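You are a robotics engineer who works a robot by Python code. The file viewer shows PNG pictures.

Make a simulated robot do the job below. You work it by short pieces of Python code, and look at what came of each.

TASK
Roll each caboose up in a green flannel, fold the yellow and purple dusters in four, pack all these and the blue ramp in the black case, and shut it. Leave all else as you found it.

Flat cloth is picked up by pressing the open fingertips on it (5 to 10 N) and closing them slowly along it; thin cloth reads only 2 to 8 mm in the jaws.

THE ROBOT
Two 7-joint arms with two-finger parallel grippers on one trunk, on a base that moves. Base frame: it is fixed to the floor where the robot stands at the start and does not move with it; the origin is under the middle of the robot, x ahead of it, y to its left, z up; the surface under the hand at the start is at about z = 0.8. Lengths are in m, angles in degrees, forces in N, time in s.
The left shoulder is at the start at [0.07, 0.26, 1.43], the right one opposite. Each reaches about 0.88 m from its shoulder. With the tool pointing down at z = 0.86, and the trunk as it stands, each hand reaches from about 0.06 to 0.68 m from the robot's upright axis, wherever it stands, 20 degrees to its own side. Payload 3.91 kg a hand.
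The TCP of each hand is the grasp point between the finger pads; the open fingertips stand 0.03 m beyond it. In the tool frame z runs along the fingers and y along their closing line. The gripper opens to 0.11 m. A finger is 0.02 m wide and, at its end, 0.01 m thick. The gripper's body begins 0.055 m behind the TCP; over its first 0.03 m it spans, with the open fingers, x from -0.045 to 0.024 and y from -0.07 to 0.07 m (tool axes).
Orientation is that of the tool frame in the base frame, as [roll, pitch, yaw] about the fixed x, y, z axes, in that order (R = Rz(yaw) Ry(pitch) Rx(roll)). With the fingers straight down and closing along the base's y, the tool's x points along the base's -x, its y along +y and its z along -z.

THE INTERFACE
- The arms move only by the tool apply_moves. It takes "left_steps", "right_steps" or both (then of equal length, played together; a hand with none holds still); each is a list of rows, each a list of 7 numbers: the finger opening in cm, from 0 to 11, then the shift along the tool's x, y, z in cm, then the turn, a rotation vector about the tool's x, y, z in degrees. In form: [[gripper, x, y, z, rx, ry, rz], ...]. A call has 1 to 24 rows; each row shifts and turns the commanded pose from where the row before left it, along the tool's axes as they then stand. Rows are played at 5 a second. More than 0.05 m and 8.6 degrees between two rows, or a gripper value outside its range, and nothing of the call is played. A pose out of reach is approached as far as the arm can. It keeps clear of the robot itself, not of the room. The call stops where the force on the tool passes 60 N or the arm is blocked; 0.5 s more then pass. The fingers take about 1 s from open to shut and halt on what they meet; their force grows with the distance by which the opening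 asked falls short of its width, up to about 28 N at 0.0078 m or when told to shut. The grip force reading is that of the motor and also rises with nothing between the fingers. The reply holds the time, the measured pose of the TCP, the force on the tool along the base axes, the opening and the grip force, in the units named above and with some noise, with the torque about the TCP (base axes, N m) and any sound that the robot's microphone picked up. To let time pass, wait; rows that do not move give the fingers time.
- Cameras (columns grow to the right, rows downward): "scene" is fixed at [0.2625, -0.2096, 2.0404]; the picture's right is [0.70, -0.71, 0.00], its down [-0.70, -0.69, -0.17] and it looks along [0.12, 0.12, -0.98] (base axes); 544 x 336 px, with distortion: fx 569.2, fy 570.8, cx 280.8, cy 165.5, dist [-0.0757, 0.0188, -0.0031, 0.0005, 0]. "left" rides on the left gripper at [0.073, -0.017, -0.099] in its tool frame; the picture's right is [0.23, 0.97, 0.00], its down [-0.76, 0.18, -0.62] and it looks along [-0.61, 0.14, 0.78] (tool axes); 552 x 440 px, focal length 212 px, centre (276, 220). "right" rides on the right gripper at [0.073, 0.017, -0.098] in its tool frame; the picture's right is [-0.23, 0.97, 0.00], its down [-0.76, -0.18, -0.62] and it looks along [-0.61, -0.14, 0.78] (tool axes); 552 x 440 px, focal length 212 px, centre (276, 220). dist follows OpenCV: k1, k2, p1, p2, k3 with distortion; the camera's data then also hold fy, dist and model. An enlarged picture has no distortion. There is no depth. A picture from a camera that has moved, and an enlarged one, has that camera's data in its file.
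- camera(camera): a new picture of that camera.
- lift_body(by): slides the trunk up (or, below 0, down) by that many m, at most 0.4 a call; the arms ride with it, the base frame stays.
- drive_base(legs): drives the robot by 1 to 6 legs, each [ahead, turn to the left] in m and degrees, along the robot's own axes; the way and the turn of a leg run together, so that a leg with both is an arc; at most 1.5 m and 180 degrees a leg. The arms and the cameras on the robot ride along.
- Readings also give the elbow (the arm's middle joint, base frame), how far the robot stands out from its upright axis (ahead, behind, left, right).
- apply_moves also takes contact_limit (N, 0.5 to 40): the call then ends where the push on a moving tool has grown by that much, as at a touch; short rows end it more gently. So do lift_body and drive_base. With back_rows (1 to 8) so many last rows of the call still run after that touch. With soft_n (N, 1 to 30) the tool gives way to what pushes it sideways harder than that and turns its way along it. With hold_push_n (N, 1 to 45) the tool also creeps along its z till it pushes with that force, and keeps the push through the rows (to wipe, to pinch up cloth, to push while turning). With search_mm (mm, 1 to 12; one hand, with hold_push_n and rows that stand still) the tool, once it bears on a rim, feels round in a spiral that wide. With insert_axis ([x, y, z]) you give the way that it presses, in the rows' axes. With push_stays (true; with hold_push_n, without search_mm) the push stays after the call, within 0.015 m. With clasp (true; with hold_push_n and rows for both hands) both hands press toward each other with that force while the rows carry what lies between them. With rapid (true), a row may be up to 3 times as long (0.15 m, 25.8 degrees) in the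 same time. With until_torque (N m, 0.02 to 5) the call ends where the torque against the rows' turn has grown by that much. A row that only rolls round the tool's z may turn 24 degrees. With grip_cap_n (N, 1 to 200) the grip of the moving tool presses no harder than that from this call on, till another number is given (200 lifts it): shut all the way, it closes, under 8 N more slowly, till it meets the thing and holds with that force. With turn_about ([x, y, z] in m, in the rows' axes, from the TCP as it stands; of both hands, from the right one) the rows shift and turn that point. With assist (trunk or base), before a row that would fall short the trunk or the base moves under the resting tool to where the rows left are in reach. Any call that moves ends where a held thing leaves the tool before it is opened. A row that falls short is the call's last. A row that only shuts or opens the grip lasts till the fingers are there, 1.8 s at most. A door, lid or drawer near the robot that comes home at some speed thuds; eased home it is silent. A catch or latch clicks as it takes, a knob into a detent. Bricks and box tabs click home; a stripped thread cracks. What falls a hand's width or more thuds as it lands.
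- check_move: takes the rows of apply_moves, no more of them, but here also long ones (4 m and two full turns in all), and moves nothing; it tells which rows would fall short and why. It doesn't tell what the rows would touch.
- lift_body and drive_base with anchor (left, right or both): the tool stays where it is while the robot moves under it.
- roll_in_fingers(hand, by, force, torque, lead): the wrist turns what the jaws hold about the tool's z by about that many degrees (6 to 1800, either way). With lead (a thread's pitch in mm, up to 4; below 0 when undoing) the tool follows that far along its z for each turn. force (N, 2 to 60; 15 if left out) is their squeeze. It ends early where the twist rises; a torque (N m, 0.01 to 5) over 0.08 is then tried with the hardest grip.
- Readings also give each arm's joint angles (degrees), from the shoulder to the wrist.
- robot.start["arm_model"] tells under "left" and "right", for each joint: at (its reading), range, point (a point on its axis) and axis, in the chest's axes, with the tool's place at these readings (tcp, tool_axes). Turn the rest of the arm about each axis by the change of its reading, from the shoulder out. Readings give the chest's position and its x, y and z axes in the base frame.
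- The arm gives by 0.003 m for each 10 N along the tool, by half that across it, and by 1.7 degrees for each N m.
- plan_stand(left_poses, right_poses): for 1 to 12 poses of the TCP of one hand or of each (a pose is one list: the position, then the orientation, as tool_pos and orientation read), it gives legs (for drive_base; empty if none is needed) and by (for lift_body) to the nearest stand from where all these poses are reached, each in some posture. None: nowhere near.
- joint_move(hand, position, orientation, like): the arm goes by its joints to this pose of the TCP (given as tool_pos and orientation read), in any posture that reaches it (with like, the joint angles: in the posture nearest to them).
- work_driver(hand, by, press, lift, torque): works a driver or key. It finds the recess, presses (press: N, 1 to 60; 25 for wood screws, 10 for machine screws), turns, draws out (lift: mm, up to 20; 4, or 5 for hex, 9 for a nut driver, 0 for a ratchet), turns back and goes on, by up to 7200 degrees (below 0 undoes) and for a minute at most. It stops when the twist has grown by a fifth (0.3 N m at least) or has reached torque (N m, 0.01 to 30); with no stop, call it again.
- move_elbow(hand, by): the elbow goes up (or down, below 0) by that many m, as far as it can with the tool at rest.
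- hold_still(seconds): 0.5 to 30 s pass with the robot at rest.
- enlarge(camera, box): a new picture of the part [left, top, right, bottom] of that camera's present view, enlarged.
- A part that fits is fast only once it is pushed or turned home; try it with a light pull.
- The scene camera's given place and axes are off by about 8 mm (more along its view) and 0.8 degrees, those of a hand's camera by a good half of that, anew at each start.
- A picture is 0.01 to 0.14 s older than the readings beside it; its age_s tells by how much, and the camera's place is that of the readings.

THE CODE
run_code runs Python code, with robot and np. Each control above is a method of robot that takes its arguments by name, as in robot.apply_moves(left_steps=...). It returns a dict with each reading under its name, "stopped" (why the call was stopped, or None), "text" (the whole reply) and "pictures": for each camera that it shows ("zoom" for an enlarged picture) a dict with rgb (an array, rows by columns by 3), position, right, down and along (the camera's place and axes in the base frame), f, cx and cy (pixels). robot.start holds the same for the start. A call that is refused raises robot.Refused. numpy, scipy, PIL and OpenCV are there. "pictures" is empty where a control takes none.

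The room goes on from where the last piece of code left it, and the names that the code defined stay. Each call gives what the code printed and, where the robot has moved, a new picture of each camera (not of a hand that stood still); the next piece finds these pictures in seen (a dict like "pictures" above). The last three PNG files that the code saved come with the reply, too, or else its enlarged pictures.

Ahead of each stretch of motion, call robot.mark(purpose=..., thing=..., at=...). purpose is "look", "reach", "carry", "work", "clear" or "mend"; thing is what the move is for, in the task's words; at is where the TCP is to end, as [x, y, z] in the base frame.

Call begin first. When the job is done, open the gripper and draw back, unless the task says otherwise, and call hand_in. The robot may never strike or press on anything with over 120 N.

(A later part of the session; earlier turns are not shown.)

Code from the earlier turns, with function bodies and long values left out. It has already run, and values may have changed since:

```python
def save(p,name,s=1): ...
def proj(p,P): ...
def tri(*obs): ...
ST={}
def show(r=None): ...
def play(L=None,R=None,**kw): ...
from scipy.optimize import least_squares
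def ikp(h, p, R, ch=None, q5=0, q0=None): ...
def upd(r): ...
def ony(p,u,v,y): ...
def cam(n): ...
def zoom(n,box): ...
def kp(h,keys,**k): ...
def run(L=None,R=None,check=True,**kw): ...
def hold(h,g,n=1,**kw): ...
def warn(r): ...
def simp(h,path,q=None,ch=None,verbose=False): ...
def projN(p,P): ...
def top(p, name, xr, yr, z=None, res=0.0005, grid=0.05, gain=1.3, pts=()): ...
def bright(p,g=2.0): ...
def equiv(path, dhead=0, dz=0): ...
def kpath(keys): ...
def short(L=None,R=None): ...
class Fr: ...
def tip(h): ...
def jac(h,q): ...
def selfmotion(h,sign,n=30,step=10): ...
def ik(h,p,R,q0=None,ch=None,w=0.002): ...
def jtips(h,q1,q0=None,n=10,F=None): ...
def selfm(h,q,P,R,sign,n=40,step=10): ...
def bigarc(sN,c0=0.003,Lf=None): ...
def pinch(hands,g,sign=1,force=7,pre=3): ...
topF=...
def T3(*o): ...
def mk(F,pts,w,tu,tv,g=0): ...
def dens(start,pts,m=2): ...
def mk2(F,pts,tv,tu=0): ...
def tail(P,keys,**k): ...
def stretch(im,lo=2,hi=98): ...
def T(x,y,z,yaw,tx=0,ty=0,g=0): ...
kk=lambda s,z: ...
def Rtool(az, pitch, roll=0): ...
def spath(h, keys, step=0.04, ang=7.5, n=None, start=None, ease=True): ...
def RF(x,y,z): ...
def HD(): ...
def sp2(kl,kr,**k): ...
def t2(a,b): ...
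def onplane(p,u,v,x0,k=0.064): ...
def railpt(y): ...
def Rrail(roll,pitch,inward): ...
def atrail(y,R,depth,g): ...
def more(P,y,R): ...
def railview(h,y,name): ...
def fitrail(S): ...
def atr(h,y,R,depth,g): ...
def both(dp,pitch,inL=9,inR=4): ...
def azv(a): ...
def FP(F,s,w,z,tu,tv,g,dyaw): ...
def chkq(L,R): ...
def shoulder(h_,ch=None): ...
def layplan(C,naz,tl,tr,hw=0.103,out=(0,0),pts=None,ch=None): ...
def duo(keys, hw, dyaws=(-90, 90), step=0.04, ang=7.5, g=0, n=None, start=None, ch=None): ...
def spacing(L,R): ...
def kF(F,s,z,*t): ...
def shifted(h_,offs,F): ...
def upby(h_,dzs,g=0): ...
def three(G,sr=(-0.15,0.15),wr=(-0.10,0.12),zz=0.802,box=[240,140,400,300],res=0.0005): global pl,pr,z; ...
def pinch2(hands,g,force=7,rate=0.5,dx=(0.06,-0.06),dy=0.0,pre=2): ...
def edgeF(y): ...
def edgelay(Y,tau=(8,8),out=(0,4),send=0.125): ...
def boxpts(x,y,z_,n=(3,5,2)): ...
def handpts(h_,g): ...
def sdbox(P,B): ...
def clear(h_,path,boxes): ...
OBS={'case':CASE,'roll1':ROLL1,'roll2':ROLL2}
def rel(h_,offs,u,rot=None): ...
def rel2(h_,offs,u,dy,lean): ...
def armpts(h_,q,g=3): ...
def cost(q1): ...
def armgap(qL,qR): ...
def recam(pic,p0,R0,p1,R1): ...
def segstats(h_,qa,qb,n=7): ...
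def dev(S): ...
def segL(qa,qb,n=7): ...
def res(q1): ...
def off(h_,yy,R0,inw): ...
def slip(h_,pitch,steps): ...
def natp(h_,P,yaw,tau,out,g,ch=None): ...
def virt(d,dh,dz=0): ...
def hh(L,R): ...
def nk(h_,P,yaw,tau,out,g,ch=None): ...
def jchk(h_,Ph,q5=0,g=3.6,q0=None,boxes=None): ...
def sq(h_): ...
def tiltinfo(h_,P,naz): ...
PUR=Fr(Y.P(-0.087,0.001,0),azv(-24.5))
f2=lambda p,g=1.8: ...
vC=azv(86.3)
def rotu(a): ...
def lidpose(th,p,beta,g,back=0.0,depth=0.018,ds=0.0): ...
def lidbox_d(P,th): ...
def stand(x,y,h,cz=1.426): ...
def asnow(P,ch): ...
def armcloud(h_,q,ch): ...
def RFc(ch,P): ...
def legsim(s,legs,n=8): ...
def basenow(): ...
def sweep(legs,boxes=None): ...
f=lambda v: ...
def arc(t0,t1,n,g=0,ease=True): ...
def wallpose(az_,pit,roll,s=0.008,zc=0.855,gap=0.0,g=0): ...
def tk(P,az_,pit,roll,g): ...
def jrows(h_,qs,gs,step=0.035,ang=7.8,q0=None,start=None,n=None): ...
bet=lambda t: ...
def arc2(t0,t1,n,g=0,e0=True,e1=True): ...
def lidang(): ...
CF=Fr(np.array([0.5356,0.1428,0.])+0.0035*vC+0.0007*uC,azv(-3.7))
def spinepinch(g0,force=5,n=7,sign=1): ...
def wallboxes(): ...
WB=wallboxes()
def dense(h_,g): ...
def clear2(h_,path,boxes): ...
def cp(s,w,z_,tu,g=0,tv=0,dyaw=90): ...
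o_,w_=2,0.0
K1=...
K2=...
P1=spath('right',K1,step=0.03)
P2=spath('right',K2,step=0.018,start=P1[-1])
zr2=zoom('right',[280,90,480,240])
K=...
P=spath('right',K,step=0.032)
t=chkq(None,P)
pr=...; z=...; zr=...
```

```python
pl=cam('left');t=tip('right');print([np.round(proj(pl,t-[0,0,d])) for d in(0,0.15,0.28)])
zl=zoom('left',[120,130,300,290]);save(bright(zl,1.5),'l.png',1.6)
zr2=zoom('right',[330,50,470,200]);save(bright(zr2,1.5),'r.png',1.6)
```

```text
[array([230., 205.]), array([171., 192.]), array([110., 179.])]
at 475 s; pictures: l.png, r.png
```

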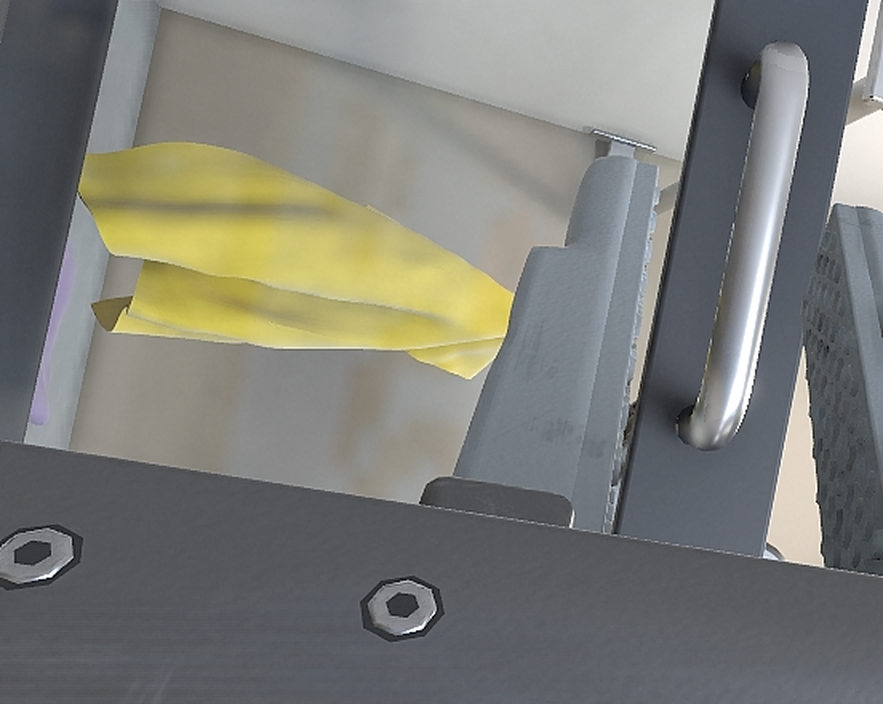

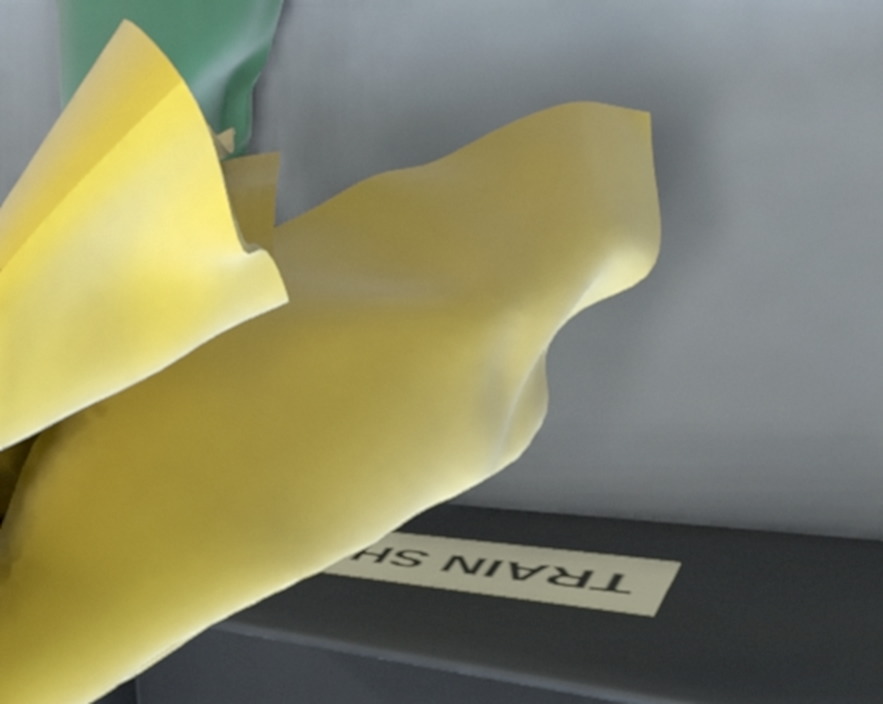

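```python
for nm,a,b in(('near corner',(650,112),(92,305)),('near corner alt',(650,112),(112,332)),('near bulge',(655,265),(112,332)),('far corner?',(278,152),(85,158)),('far corner? b',(278,152),(78,190)),('mid',(547,400),(140,262)),('mid2',(520,458),(135,305)),('flap corner',(288,300),(470,378)),('flap tip',(125,20),(368,207))):
    X=tri((zr2,a[0]/1.6,a[1]/1.6),(zl,b[0]/1.6,b[1]/1.6));print(nm,(X[0]-t).round(3),X[1])
for nm,b in(('far page a',(78,190)),('far page b',(110,253)),('far page c',(160,143))):print(nm,[(ony(zl,b[0]/1.6,b[1]/1.6,yy)-t).round(3).tolist() for yy in(-0.09,-0.03)])
```

```text
near corner [-0.042 -0.015 -0.236] [0.0038, 0.0038]
near corner alt [-0.05  -0.016 -0.224] [0.0015, 0.0015]
near bulge [-0.052  0.014 -0.218] [0.003, 0.003]
far corner? [ 0.044 -0.02  -0.252] [0.0042, 0.0042]
far corner? b [ 0.033 -0.02  -0.249] [0.0125, 0.0125]
mid [-0.023  0.042 -0.208] [0.0146, 0.0146]
mid2 [-0.033  0.055 -0.202] [0.0023, 0.0023]
flap corner [-0.046 -0.036 -0.029] [0.0061, 0.0061]
flap tip [ 0.039 -0.064 -0.118] [0.0191, 0.0191]
far page a [[0.021, -0.001, -0.249], [0.019, 0.059, -0.233]]
far page b [[-0.008, -0.001, -0.229], [-0.008, 0.059, -0.215]]
far page c [[0.056, -0.001, -0.216], [0.051, 0.059, -0.203]]
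at 475 s; pictures: none, as the robot has not moved
```

```python
K=[nk('right',np.array([0.522,-0.118,1.075]),150,36,0,0),nk('right',np.array([0.505,-0.118,1.04]),158,32,0,0),nk('right',np.array([0.44,-0.102,0.985]),158,22,0,0),nk('right',np.array([0.36,-0.08,0.905]),158,10,0,0),nk('right',np.array([0.305,-0.066,0.835]),158,2,0,0)]
P=kp('right',K,step=0.026,ang=8);simp('right',P);clear2('right',P,{**WB,'roll2':OBS['roll2']});tt=chkq(None,P);print(tt)
```

```text
right 21 rows; err 0.0 elbow [-0.01 -0.09  1.05] [ 0.17 -0.05  1.07] j5pt y -0.09 j5 0.0 6.0 j6 -103.0 end q [ -23.    1.   -1.  117.    5.  -91. -164.]
right {'near': (0.061, 21), 'far': (0.26, 10), 'front': (0.061, 21), 'back': (0.266, 21), 'lid': (0.27, 19), 'roll2': (0.077, 21), 'minz': 0.8346}
every row is in reach
at 479 s; pictures: scene
```

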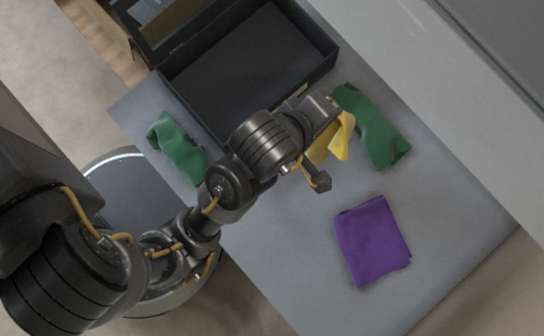

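```python
pe,Re,_=P[-1]
P2=P+[(pe,Re,3.0),(pe+[-0.003,0,0.015],Re,3.4)]+spath('right',[natp('right',np.array([0.315,-0.10,0.93]),135,12,0,4.0)],start=(pe+[-0.003,0,0.015],Re,3.4),step=0.03)
robot.mark(purpose='mend',thing='yellow duster',at=pe.tolist())
r=run(R=P2)
z=zoom('scene',[210,110,370,250]);save(bright(z,1.2),'s.png',1.8)
pr=cam('right');top(z,'t.png',(0.22,0.64),(-0.25,0.05),z=0.805,res=0.0005,grid=0.05,gain=1.2)
```

```text
right 28 rows; err 0.0 elbow [-0.03 -0.09  1.05] [ 0.17 -0.05  1.07] j5pt y -0.09 j5 0.0 9.0 j6 -103.0 end q [ -26.    2.    3.  135.    8.  -97. -146.]
check: every row is in reach
  !! stops so far: 1
  !! stops so far: 1
left [0.5244, 0.3947, 1.081] [80.1, 9.2, 35.5] F [-0.3, 0.5, 0.1] w 0.0257 gf 0.0 el [0.15, 0.693, 1.124] q [-1.8, 39.2, -26.9, 102.7, -9.4, 26.6, -48.9]
right [0.3086, -0.0988, 0.9603] [-173.5, -9.8, -46.1] F [0.4, 0.2, 0.6] w 0.0391 gf 0.0 el [-0.029, -0.052, 1.072] q [-25.8, -0.1, 5.0, 135.2, 5.6, -97.8, -146.1]
t 485.7 base [0.0485, 0.209, -2.1] chest [0.0463, 0.2079, 1.4265] out [0.5, 0.28, 0.57, 0.38]
at 486 s; pictures: scene, right, s.png, t.png
```

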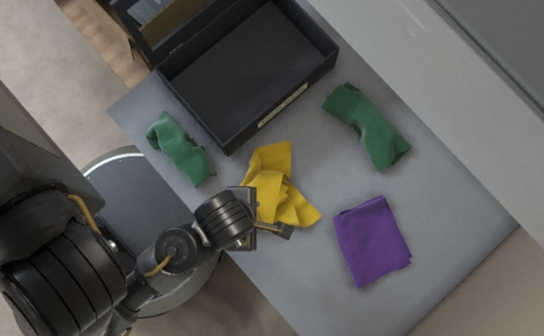

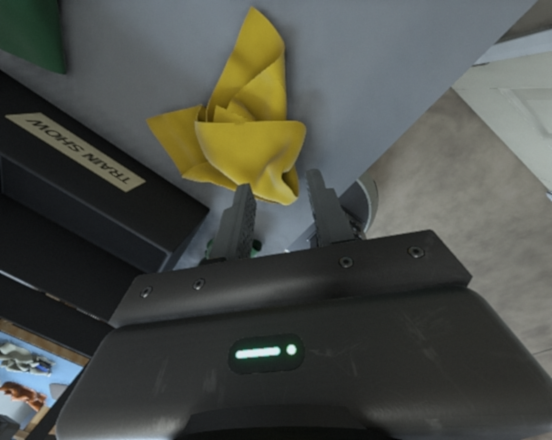

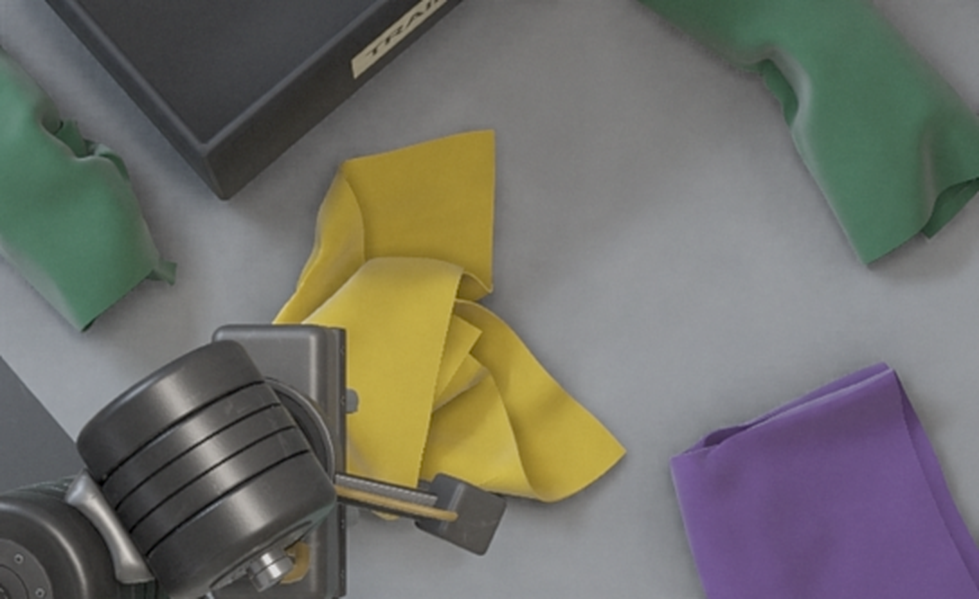

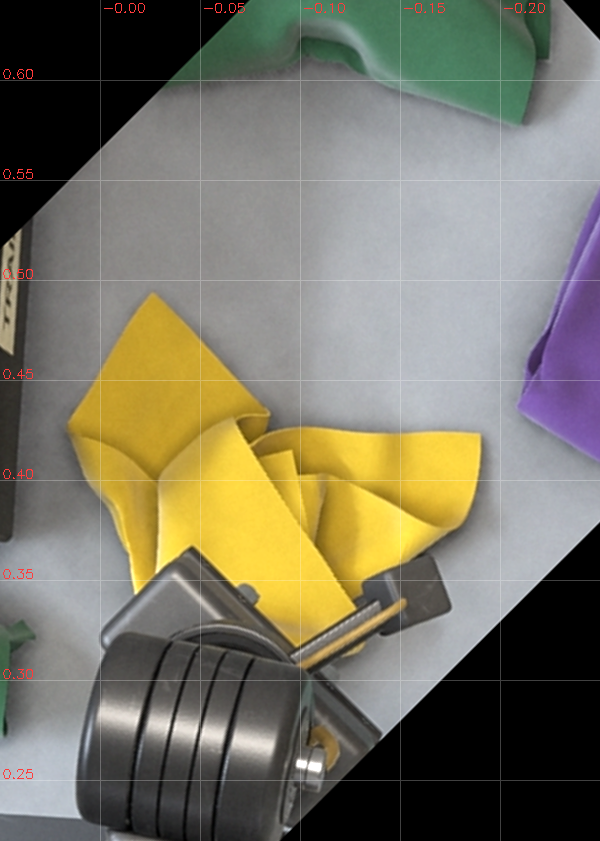

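```python
def armclr(h_,path,q,ch,boxes):
    out={k:9 for k in boxes};m2=9;Q=[];er=0
    for a,B,g in path:
        q,e,ea,pts=ik(h_,a,B,q,ch=ch);Q.append(q);er=max(er,e)
        A=np.array([pts[3]+(pts[4]-pts[3])*t for t in np.linspace(0,1,8)]+[pts[1]+(pts[3]-pts[1])*t for t in np.linspace(0,1,8)]+[pts[5]])
        rad=np.r_[0.07,0.06,0.05,0.045,0.045,0.045,0.05,0.06,np.full(8,0.07),0.06]
        for k,Bx in boxes.items():out[k]=min(out[k],float((sdbox(A,Bx)-rad).min()))
        m2=min(m2,q[1]+7+0.23*max(q[0],0))
    Q=np.array(Q);print(' ',h_,'err',round(er,4),'j2 margin',round(m2,1),{k:round(v,3) for k,v in out.items()},'j5',Q[:,4].min().round(),Q[:,4].max().round(),'j6',Q[:,5].min().round(),'j4',Q[:,3].max().round(),'end',q.round(),'el',pts[3].round(2))
    return q
def pair(F,s,z_,tl,tr,ol,orr,hw=0.055,ch=None,g=0):
    return natp('left',F.P(s,hw,z_),F.az-90,tl,ol,g,ch),natp('right',F.P(s,-hw,z_),F.az+90,tr,orr,g,ch)
Wf=Fr(CF.P(-0.065,0,0),vC)
for st_ in((0.06,-0.06,23),(0.06,-0.06,27),(0.07,-0.09,29)):
    ch=stand(*st_);print('stand',st_)
    for s_,z_,tl,tr,ol,orr in((0.025,0.81,0,0,0,2),(-0.03,0.81,0,0,0,2),(-0.03,0.88,6,6,2,0),(0.035,0.90,12,12,8,-4),(-0.05,1.02,28,28,3,3),(-0.06,0.92,10,10,3,3)):
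        a,b=pair(Wf,s_,z_,tl,tr,ol,orr,ch=ch)
        ql=ikp('left',a[0],a[1],ch=ch,q5=0);qr=ikp('right',b[0],b[1],ch=ch,q5=0)
        mg=lambda q:round(q[1]+7+0.23*max(q[0],0),1)
        print('  ',s_,z_,RFc(ch,a[0]),RFc(ch,b[0]),'L',ql[0].round(),mg(ql[0]),ql[3][3].round(2),'R',qr[0].round(),mg(qr[0]),round(qr[1],3),hh([a],[b]))
```

```text
stand (0.06, -0.06, 23)
   0.025 0.81 [0.423 0.08 ] [0.521 0.031] L [  8.  -4. -27.  82.  -0. -91.   0.] 4.9 [0.11 0.2  1.06] R [  31.  -18.  -31.   40.   -0.  -76. -118.] -3.9 0.0 [0.004]
   -0.03 0.81 [0.399 0.031] [ 0.496 -0.018] L [  8.  -5. -35.  81.  -0. -91.   8.] 3.5 [0.11 0.19 1.06] R [  22.  -11.  -30.   59.   -0.  -84. -121.] 0.9 0.0 [0.004]
   -0.03 0.88 [0.395 0.032] [ 0.494 -0.02 ] L [  6.  -2. -38.  98.  -0. -98.  11.] 6.6 [0.09 0.2  1.05] R [  17.  -10.  -28.   79.   -0.  -93. -124.] 1.4 0.0 [0.024]
   0.035 0.9 [0.42  0.088] [0.522 0.034] L [  8.   7. -41. 105.  -0. -97.  14.] 16.1 [0.08 0.26 1.06] R [  20.  -16.  -24.   74.   -0.  -87. -125.] -4.1 0.0 [0.035]
   -0.05 1.02 [0.378 0.02 ] [ 0.475 -0.042] L [   5.    4.  -45.  127.   -0. -100.   20.] 12.7 [0.07 0.24 1.05] R [  12.   -1.  -34.  115.   -0.  -98. -115.] 8.9 0.0 [0.025]
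   -0.06 0.92 [0.38  0.006] [ 0.478 -0.046] L [   7.   -1.  -44.  106.   -0. -102.   18.] 7.4 [0.09 0.21 1.05] R [  14.   -4.  -31.   94.   -0.  -99. -121.] 5.9 0.0 [0.022]
stand (0.06, -0.06, 27)
   0.025 0.81 [0.428 0.05 ] [ 0.522 -0.005] L [ 10.  -6. -30.  78.  -0. -90.  -0.] 3.5 [0.11 0.2  1.06] R [  28.  -14.  -29.   49.   -0.  -80. -118.] -0.7 0.0 [0.004]
   -0.03 0.81 [0.4   0.003] [ 0.494 -0.052] L [  9.  -7. -37.  78.  -0. -90.   7.] 1.8 [0.11 0.18 1.06] R [  20.   -8.  -28.   64.   -0.  -86. -121.] 3.2 0.0 [0.004]
   -0.03 0.88 [0.397 0.004] [ 0.491 -0.055] L [  8.  -4. -41.  95.   0. -98.  10.] 5.0 [0.09 0.2  1.06] R [  15.   -7.  -25.   84.   -0.  -95. -123.] 3.2 0.0 [0.024]
   0.035 0.9 [0.425 0.058] [ 0.523 -0.002] L [ 11.   5. -44. 102.  -0. -96.  12.] 14.2 [0.08 0.25 1.06] R [  18.  -13.  -22.   78.   -0.  -89. -125.] -2.2 0.0 [0.035]
   -0.05 1.02 [ 0.378 -0.006] [ 0.471 -0.075] L [   7.    2.  -47.  124.   -0. -100.   19.] 10.8 [0.07 0.23 1.05] R [  10.    1.  -31.  118.   -0.  -99. -114.] 10.6 0.0 [0.026]
   -0.06 0.92 [ 0.379 -0.021] [ 0.474 -0.08 ] L [   8.   -3.  -47.  102.   -0. -101.   16.] 5.7 [0.09 0.2  1.06] R [  12.   -2.  -28.   98.   -0. -100. -120.] 7.6 0.0 [0.022]
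stand (0.07, -0.09, 29)
   0.025 0.81 [0.435 0.066] [0.527 0.008] L [ 10.  -5. -28.  79.  -0. -90.  -5.] 4.1 [0.11 0.17 1.06] R [  30.  -16.  -29.   44.   -0.  -77. -115.] -1.9 0.0 [0.003]
   -0.03 0.81 [0.405 0.02 ] [ 0.497 -0.038] L [  9.  -6. -35.  79.  -0. -90.   3.] 2.7 [0.11 0.16 1.06] R [  21.  -10.  -28.   62.   -0.  -85. -118.] 2.3 0.0 [0.004]
   -0.03 0.88 [0.402 0.021] [ 0.495 -0.041] L [  7.  -3. -39.  96.   0. -98.   6.] 5.7 [0.09 0.17 1.06] R [  16.   -8.  -26.   82.   -0.  -94. -120.] 2.5 0.0 [0.024]
   0.035 0.9 [0.433 0.074] [0.529 0.01 ] L [ 10.   5. -41. 102.  -0. -96.   8.] 14.7 [0.08 0.23 1.06] R [  20.  -14.  -22.   76.   -0.  -88. -122.] -2.9 0.0 [0.035]
   -0.05 1.02 [0.383 0.011] [ 0.474 -0.061] L [   6.    3.  -45.  125.   -0. -100.   14.] 11.7 [0.06 0.2  1.05] R [  11.    0.  -32.  116.   -0.  -98. -111.] 9.9 0.0 [0.029]
   -0.06 0.92 [ 0.384 -0.003] [ 0.476 -0.065] L [   8.   -2.  -45.  104.   -0. -101.   12.] 6.6 [0.09 0.18 1.06] R [  13.   -3.  -30.   96.   -0.  -99. -117.] 6.9 0.0 [0.023]
at 486 s; pictures: none, as the robot has not moved
```

```python
OBS['yellow']=(np.array([0.39,-0.088,0.82]),-20,np.array([0.09,0.11,0.025]))
LIDB=(CF.P(0,0.131,1.02),CF.az,np.array([0.161,0.024,0.115]));HND=(CF.P(0,0.18,1.105),CF.az,np.array([0.047,0.018,0.012]))
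legs=[[-0.28,0]];sweep(legs,{'lid':LIDB,'handle':HND,'roll2':OBS['roll2']})
robot.mark(purpose='reach',thing='purple duster',at=[0.39,-0.33,0.84])
r=upd(robot.drive_base(legs=legs));show(r);print(r.get('stopped'))
SA=(0.06,-0.06,-30);chA=stand(*SA)
zP=zoom('scene',[320,180,430,300]);zY=zoom('scene',[220,125,335,245])
save(np.hstack([topF(zP,PUR,(-0.11,0.11),(-0.11,0.11),0.808,res=0.0004,gain=1.4),top(zY,None,(0.29,0.51),(-0.21,0.03),z=0.805,res=0.0004,grid=0.05,gain=1.1)[:550]]),'a.png')
```

```text
left {'lid': (0.054, 4), 'handle': (0.023, 1), 'roll2': (0.23, 5), 'wall': 0.85, 'minz': 0.9919}
  elbow [-0.13  0.69  1.12] [0.12 0.7  1.12] end tcp [0.245 0.405 1.081]
right {'lid': (0.295, 1), 'handle': (0.397, 1), 'roll2': (0.141, 1), 'wall': 0.295, 'minz': 0.926}
  elbow [-0.31 -0.05  1.07] [-0.06 -0.04  1.07] end tcp [ 0.029 -0.089  0.96 ]
end [-0.231  0.219 -2.1  ]
  !! stops so far: 1
left [0.241, 0.4036, 1.0816] [80.1, 9.2, 35.5] F [-0.6, 0.6, 0.5] w 0.0257 gf 0.0 el [-0.133, 0.702, 1.124] q [-1.8, 39.2, -26.9, 102.7, -9.4, 26.6, -48.9]
right [0.0252, -0.0896, 0.9604] [-173.4, -10.1, -46.0] F [-0.1, 0.0, 0.3] w 0.0391 gf 0.1 el [-0.312, -0.043, 1.073] q [-25.9, -0.2, 5.0, 135.2, 5.7, -97.5, -146.2]
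t 488.1 base [-0.2351, 0.2177, -1.8] chest [-0.2376, 0.2168, 1.4265] out [0.5, 0.28, 0.57, 0.38]
None
at 488 s; pictures: scene, right, left, a.png
```

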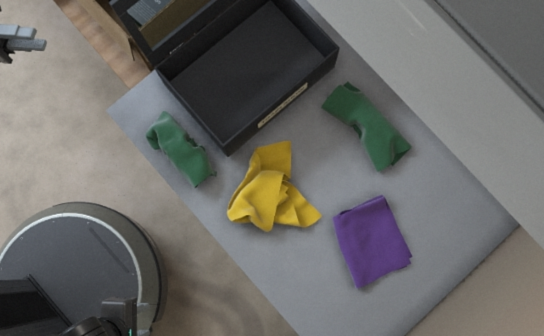

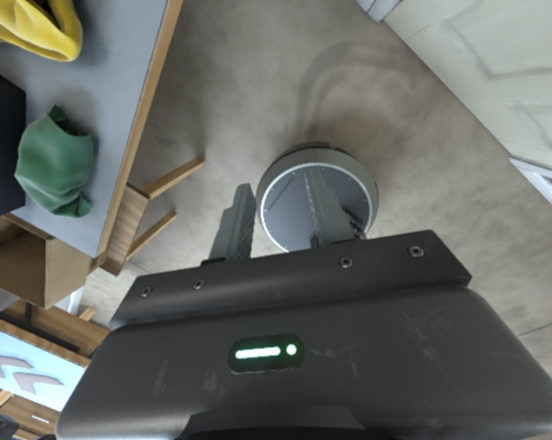

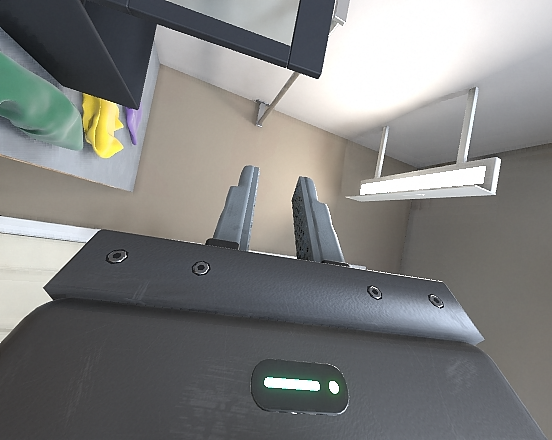

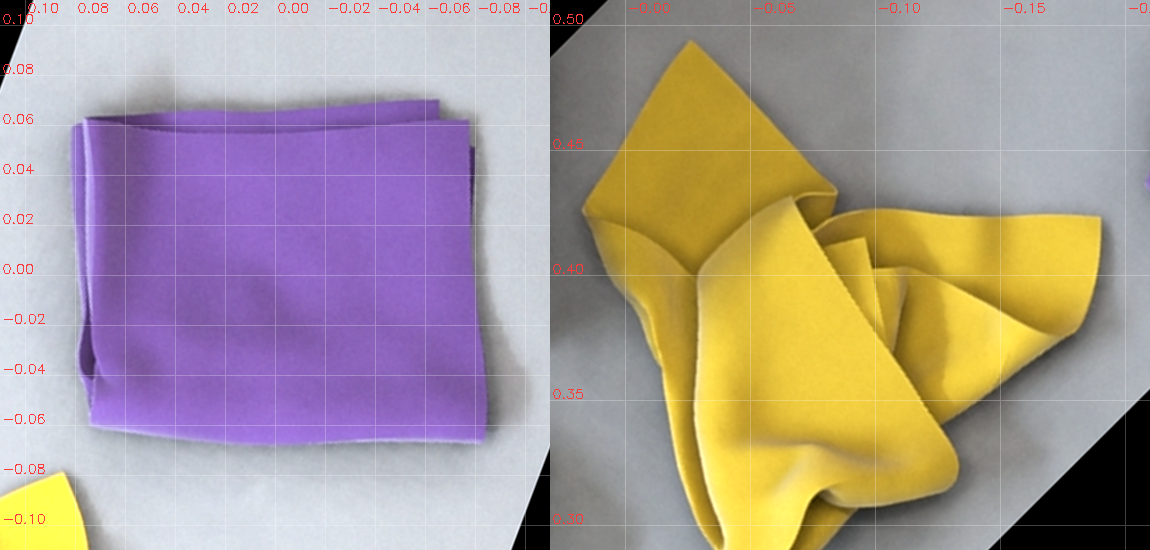

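```python
PUR=Fr(PUR.P(0,-0.004,0),azv(PUR.az-1.0))
a,b=pair(PUR,-0.05,0.895,13,13,2,2,hw=0.062,ch=chA,g=5.2);a,b=asnow([a,b],chA)
ql=ikp('left',a[0],a[1],q5=0)[0];qr=ikp('right',b[0],b[1],q5=8)[0];print(ql.round(),qr.round(),ST['left_joint angles'],ST['right_joint angles'])
Lp=jrows('left',[ql],[5.2],step=0.04);Rp=jrows('right',[qr],[5.2],n=len(Lp))
simp('left',Lp);simp('right',Rp);print(hh(Lp,Rp));print(chkq(Lp,Rp));clear2('left',Lp,{'lid':LIDB,'case':OBS['case'],'roll2':OBS['roll2']})
s0=basenow();f=lambda v:np.array(legsim(s0,[(0,v[0]),(v[1],0),(0.14,SA[2]-s0[2]-v[0])])[-1][:2])-SA[:2]
v=least_squares(f,[-44,0.28]).x;print(v)
```

```text
[  4.   1. -36. 104.  -0. -94. -50.] [  3.   3. -34. 105.   8. -94. -68.] [-1.8, 39.2, -26.9, 102.7, -9.4, 26.6, -48.9] [-25.9, -0.2, 5.0, 135.2, 5.7, -97.5, -146.2]
left 14 rows; err 0.0 elbow [-0.13  0.46  1.05] [-0.11  0.69  1.12] j5pt y 0.32 j5 -9.0 -3.0 j6 -94.0 end q [  3.   0. -34. 104.  -4. -94. -47.]
right 14 rows; err 0.0 elbow [-0.31 -0.05  1.05] [-0.13 -0.03  1.07] j5pt y -0.06 j5 2.0 10.0 j6 -97.0 end q [  4.   3. -35. 105.  10. -94. -69.]
[0.417 0.389 0.36  0.33  0.3   0.27  0.24  0.209 0.178 0.147 0.117 0.088
 0.06  0.048]
every row is in reach
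left {'lid': (0.07, 6), 'case': (0.091, 8), 'roll2': (0.062, 10), 'minz': 0.8773}
[-44.2088   0.2666]
at 488 s; pictures: scene
```

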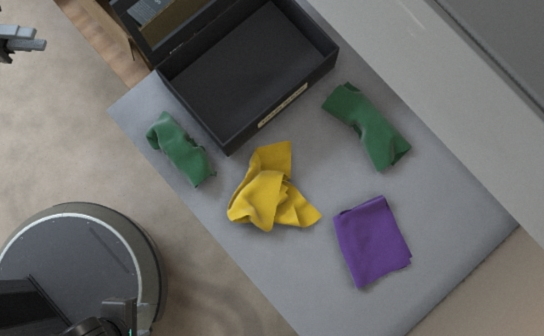

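```python
r=run(Lp,Rp)
legs=[[0,float(round(v[0],1))],[float(round(v[1],3)),0],[0.14,float(round(SA[2]-s0[2]-v[0],1))]]
sweep(legs,{k:OBS[k] for k in('case','roll2','yellow','purple')})
```

```text
left 14 rows; err 0.0 elbow [-0.13  0.46  1.05] [-0.11  0.69  1.12] j5pt y 0.32 j5 -9.0 -3.0 j6 -94.0 end q [  3.   0. -34. 104.  -4. -94. -47.]
right 14 rows; err 0.0 elbow [-0.31 -0.05  1.05] [-0.13 -0.03  1.07] j5pt y -0.06 j5 2.0 10.0 j6 -97.0 end q [  4.   3. -35. 105.  10. -94. -69.]
check: every row is in reach
  !! stops so far: 1
left [0.1699, 0.2527, 0.9248] [168.3, 5.8, 91.3] F [0.4, 0.3, -0.1] w 0.0514 gf 0.1 el [-0.111, 0.456, 1.05] q [3.3, 0.1, -33.6, 104.2, -7.2, -94.1, -45.5]
right [0.1756, 0.1235, 0.9247] [-167.1, 3.1, -86.8] F [-0.3, -0.3, 0.5] w 0.0521 gf 0.0 el [-0.127, -0.047, 1.05] q [3.2, 2.7, -34.0, 105.6, 6.0, -93.9, -66.4]
t 491.3 base [-0.235, 0.2177, -1.8] chest [-0.2358, 0.2168, 1.4265] out [0.46, 0.28, 0.33, 0.33]
left {'case': (0.162, 24), 'roll2': (0.076, 2), 'yellow': (0.043, 24), 'purple': (0.074, 24), 'wall': 0.182, 'minz': 0.8877}
  elbow [-0.09  0.09  1.05] [0.28 0.44 1.05] end tcp [ 0.434 -0.221  0.925]
right {'case': (0.166, 1), 'roll2': (0.077, 1), 'yellow': (0.122, 24), 'purple': (0.074, 24), 'wall': 0.062, 'minz': 0.8874}
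  elbow [-0.34 -0.34  1.05] [ 0.03 -0.05  1.05] end tcp [ 0.378 -0.337  0.925]
end [  0.06  -0.06 -30.  ]
at 491 s; pictures: scene, right, left
```

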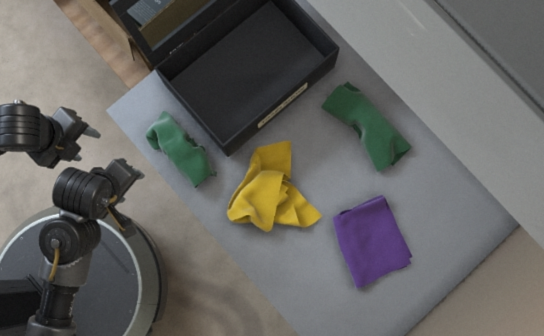

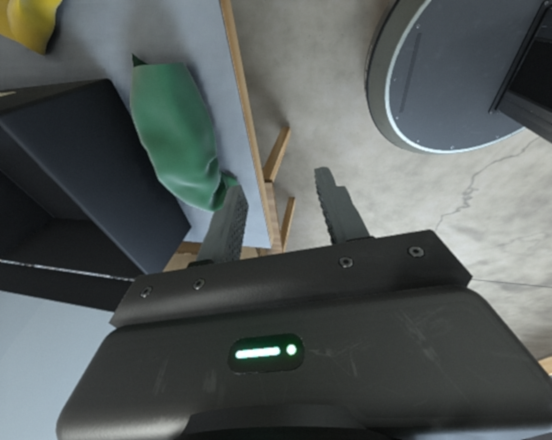

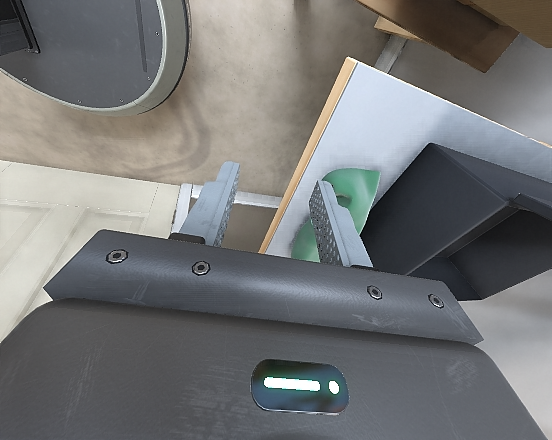

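```python
r=upd(robot.drive_base(legs=legs));show(r);print(r.get('stopped'))
print(PUR.loc(tip('left')),PUR.loc(tip('right')))
three(PUR,(-0.11,0.09),(-0.11,0.11),0.808,box=[300,170,430,300],res=0.0004)
zl=zoom('left',[220,60,400,240]);zr=zoom('right',[150,60,330,240]);save(np.hstack([bright(zl,1.2),bright(zr,1.6)]),'l.png',1.3)
```

```text
!! stops so far: 1
left [0.4229, -0.227, 0.9243] [168.3, 5.9, 62.1] F [0.8, -0.4, 0.0] w 0.0514 gf 0.0 el [0.275, 0.088, 1.05] q [3.4, 0.0, -33.5, 104.1, -7.2, -94.0, -45.5]
right [0.3646, -0.3423, 0.9244] [-167.3, 3.1, -115.8] F [0.1, -0.1, 0.5] w 0.0521 gf 0.0 el [0.016, -0.343, 1.05] q [3.3, 2.5, -33.7, 105.5, 5.9, -94.1, -66.6]
t 496.6 base [0.0514, -0.058, -30.8] chest [0.0511, -0.0603, 1.4265] out [0.46, 0.28, 0.33, 0.33]
None
[-0.0585  0.0509  0.8951] [-0.0608 -0.0735  0.8952]
at 497 s; pictures: scene, right, left, a.png, l.png
```

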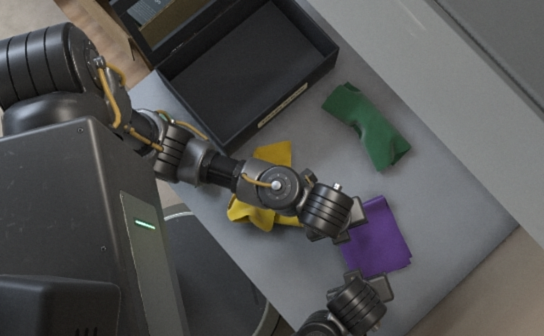

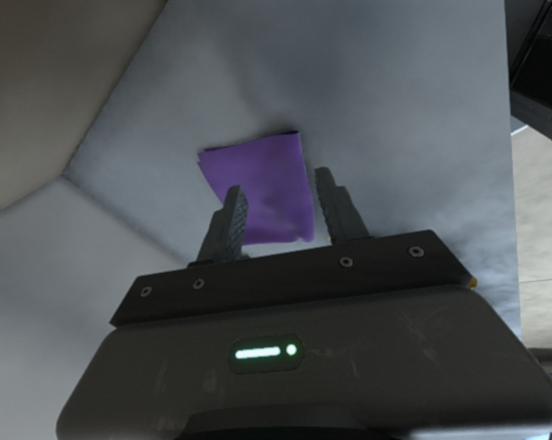

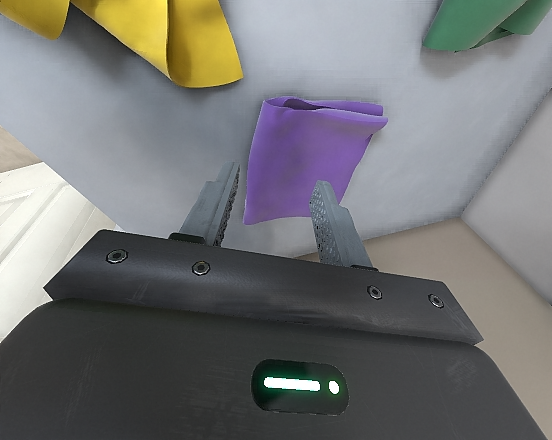

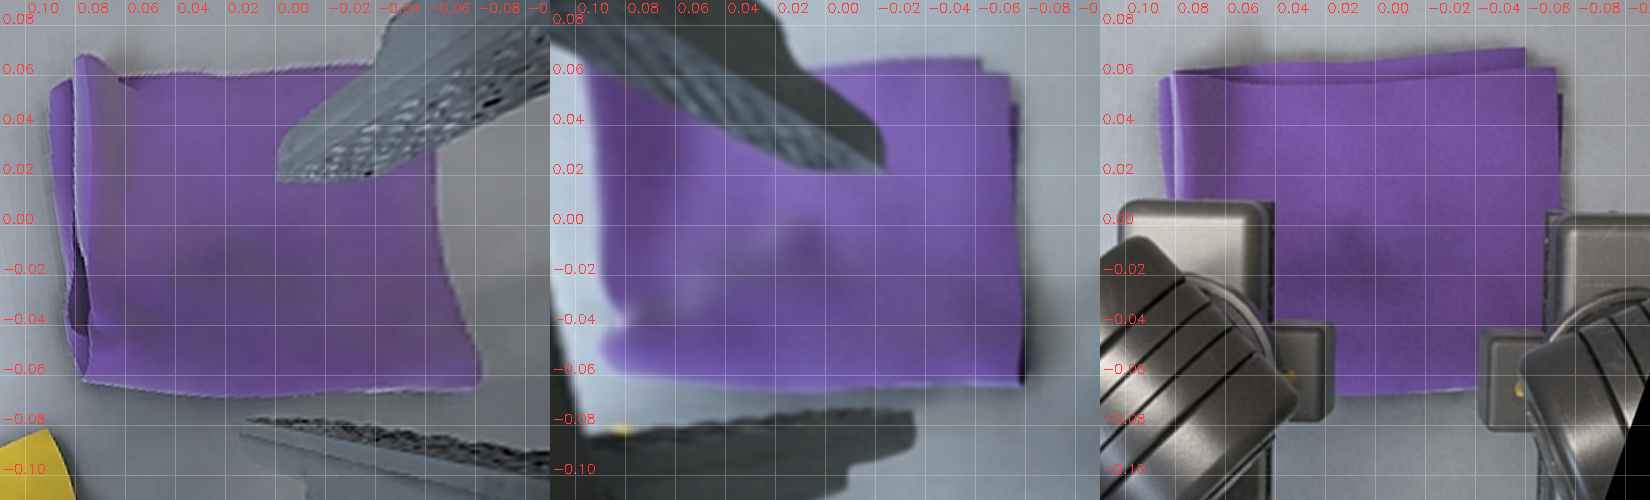

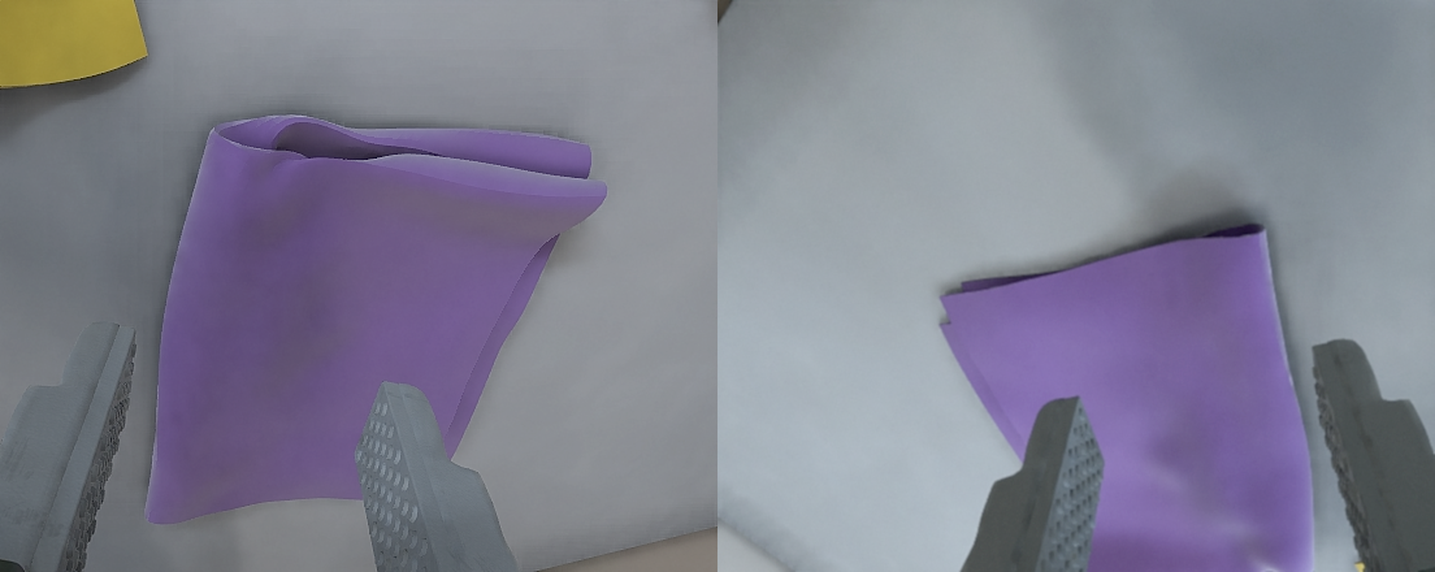

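```python
kl=[FP(PUR,-0.05,0.056,0.84,6,1,5.2,-90),FP(PUR,-0.049,0.054,0.809,4.5,0,5.2,-90)];kr=[FP(PUR,-0.05,-0.06,0.84,6,-1,5.2,90),FP(PUR,-0.049,-0.056,0.809,4.5,-1,5.2,90)]
L,R=sp2(kl,kr,step=0.025);print(hh(L,R))
robot.mark(purpose='reach',thing='purple duster',at=R[-1][0].tolist())
r=run(L,R)
r=hold('both',5.2,5,hold_push_n=6);show(r);print(PUR.loc(tip('left')),PUR.loc(tip('right')));print(r['left_moment'],r['right_moment'])
zl=zoom('left',[190,90,380,250]);zr=zoom('right',[170,90,360,250]);save(np.hstack([bright(zl,1.2),bright(zr,1.6)]),'l.png',1.3)
```

```text
[0.042 0.026 0.008 0.006 0.006]
left 5 rows; err 0.0 elbow [0.28 0.06 1.05] [0.3  0.08 1.06] j5pt y -0.15 j5 -7.0 -6.0 j6 -94.0 end q [  9.  -2. -35.  82.  -6. -87. -44.]
right 5 rows; err 0.0 elbow [ 0.03 -0.34  1.05] [ 0.07 -0.33  1.06] j5pt y -0.33 j5 5.0 6.0 j6 -94.0 end q [  9.  -3. -34.  82.   5. -87. -66.]
check: every row is in reach
  !! stops so far: 1
left [0.4327, -0.2321, 0.8396] [175.3, 0.1, 64.6] F [0.5, 0.3, 0.4] w 0.0514 gf 0.0 el [0.297, 0.059, 1.0571] q [8.6, -1.9, -34.6, 82.5, -6.8, -87.0, -43.0]
right [0.3863, -0.3309, 0.8395] [-175.5, -1.0, -115.6] F [0.1, -0.3, 0.8] w 0.0521 gf 0.0 el [0.065, -0.332, 1.058] q [8.9, -2.6, -34.3, 81.6, 4.3, -86.9, -65.3]
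t 498.1 base [0.0513, -0.058, -30.8] chest [0.0492, -0.06, 1.4265] out [0.48, 0.28, 0.32, 0.32]
  !! stops so far: 1
left [0.4334, -0.2327, 0.8327] [175.4, 0.1, 64.6] F [1.3, 1.8, 6.6] w 0.0511 gf 0.1 el [0.299, 0.057, 1.058] q [9.0, -2.1, -34.6, 80.6, -6.8, -85.6, -42.9]
right [0.3868, -0.3315, 0.8326] [-175.4, -1.0, -115.6] F [-0.3, -1.8, 6.2] w 0.0521 gf 0.2 el [0.067, -0.332, 1.059] q [9.1, -2.8, -34.0, 79.8, 4.1, -85.3, -65.4]
t 499.4 base [0.0514, -0.058, -30.8] chest [0.048, -0.0592, 1.4268] out [0.48, 0.28, 0.32, 0.32]
[-0.0501  0.0535  0.8028] [-0.0496 -0.0563  0.8027]
[0.13, 0.23, -0.02] [0.13, 0.13, 0.01]
at 499 s; pictures: scene, right, left, l.png
```

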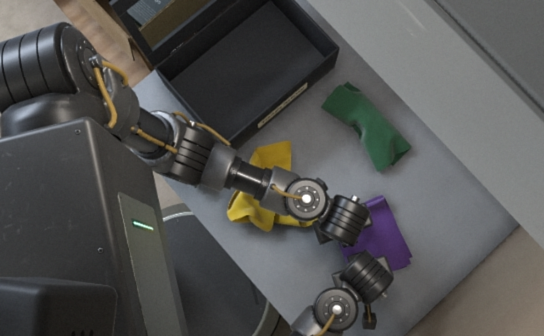

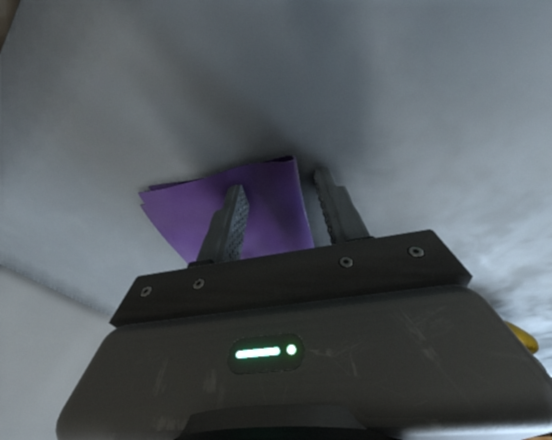

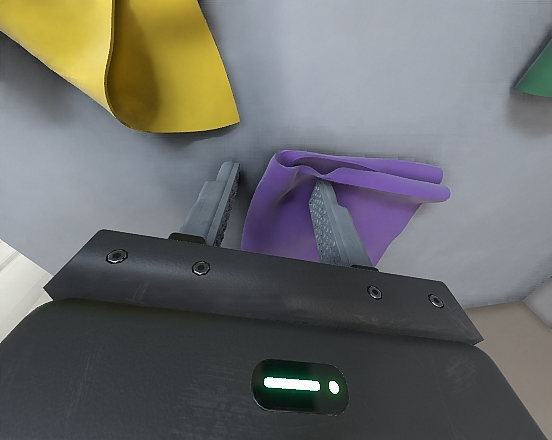

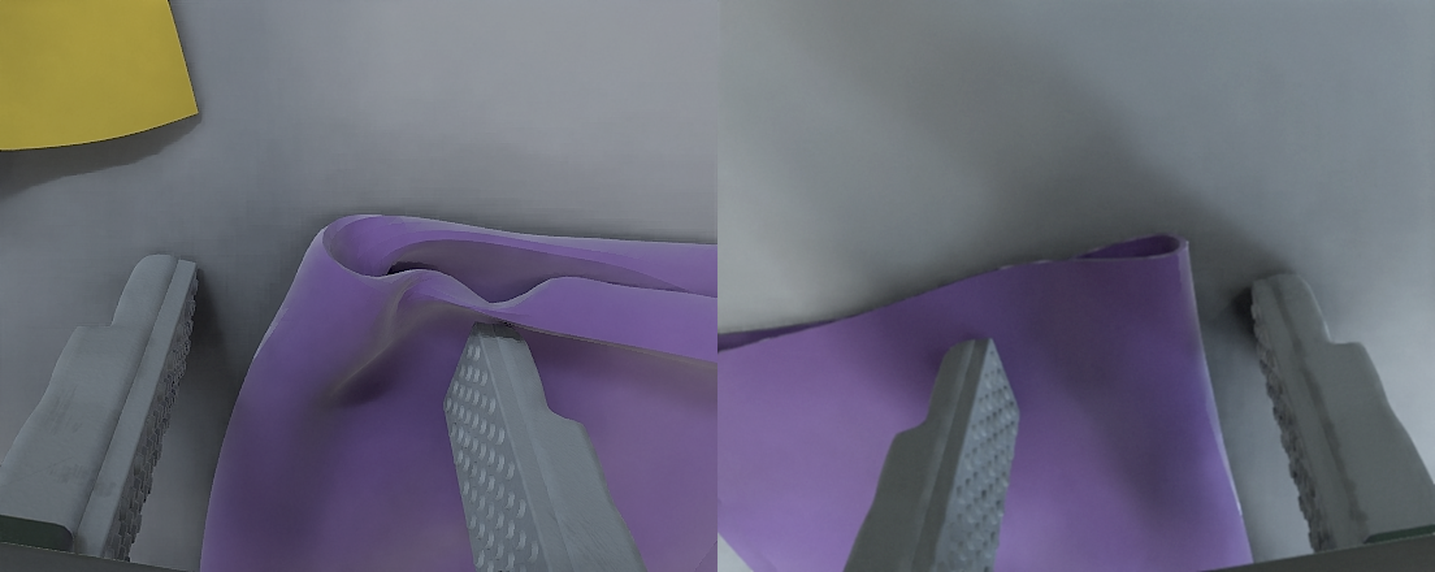

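```python
robot.mark(purpose='work',thing='purple duster',at=PUR.P(-0.025,-0.056,0.833).tolist())
n=11;g0=5.2;gs=[round(g0-g0/n*i,3) for i in range(1,n)]+[0.0];dy=0.5*g0/n*0.9
mk_=lambda sg:[[g0,0,0,0,sg*2.2,0,0]]+[[g0,0,0,0,0,0,0]]*3+[[g,0,sg*dy,0,0,0,0] for g in gs]+[[0,0,0,0,0,0,0]]*2
r=play(L=mk_(1),R=mk_(-1),hold_push_n=6);show(r);print(PUR.loc(tip('left')),PUR.loc(tip('right')))
zl=zoom('left',[200,100,380,240]);zr=zoom('right',[170,100,350,240]);save(np.hstack([bright(zl,1.2),bright(zr,1.7)]),'l.png',1.4)
three(PUR,(-0.11,0.09),(-0.11,0.11),0.808,box=[300,170,430,300],res=0.0004)
```

```text
!! stops so far: 1
left [0.4541, -0.2438, 0.8331] [177.7, 0.2, 64.5] F [-1.6, -1.1, 5.4] w 0.0065 gf 6.4 el [0.308, 0.033, 1.064] q [11.9, -4.8, -29.6, 75.3, -8.9, -86.1, -45.7]
right [0.4078, -0.3408, 0.8334] [-177.3, -0.9, -115.7] F [0.0, 0.5, 4.7] w 0.0043 gf 28.4 el [0.094, -0.33, 1.066] q [12.5, -5.4, -30.7, 74.3, 2.5, -85.7, -66.7]
t 503.3 base [0.0515, -0.058, -30.8] chest [0.0481, -0.0594, 1.4265] out [0.51, 0.28, 0.32, 0.32]
[-0.0278  0.0523  0.8031] [-0.0276 -0.0556  0.8034]
at 503 s; pictures: scene, right, left, l.png, a.png
```

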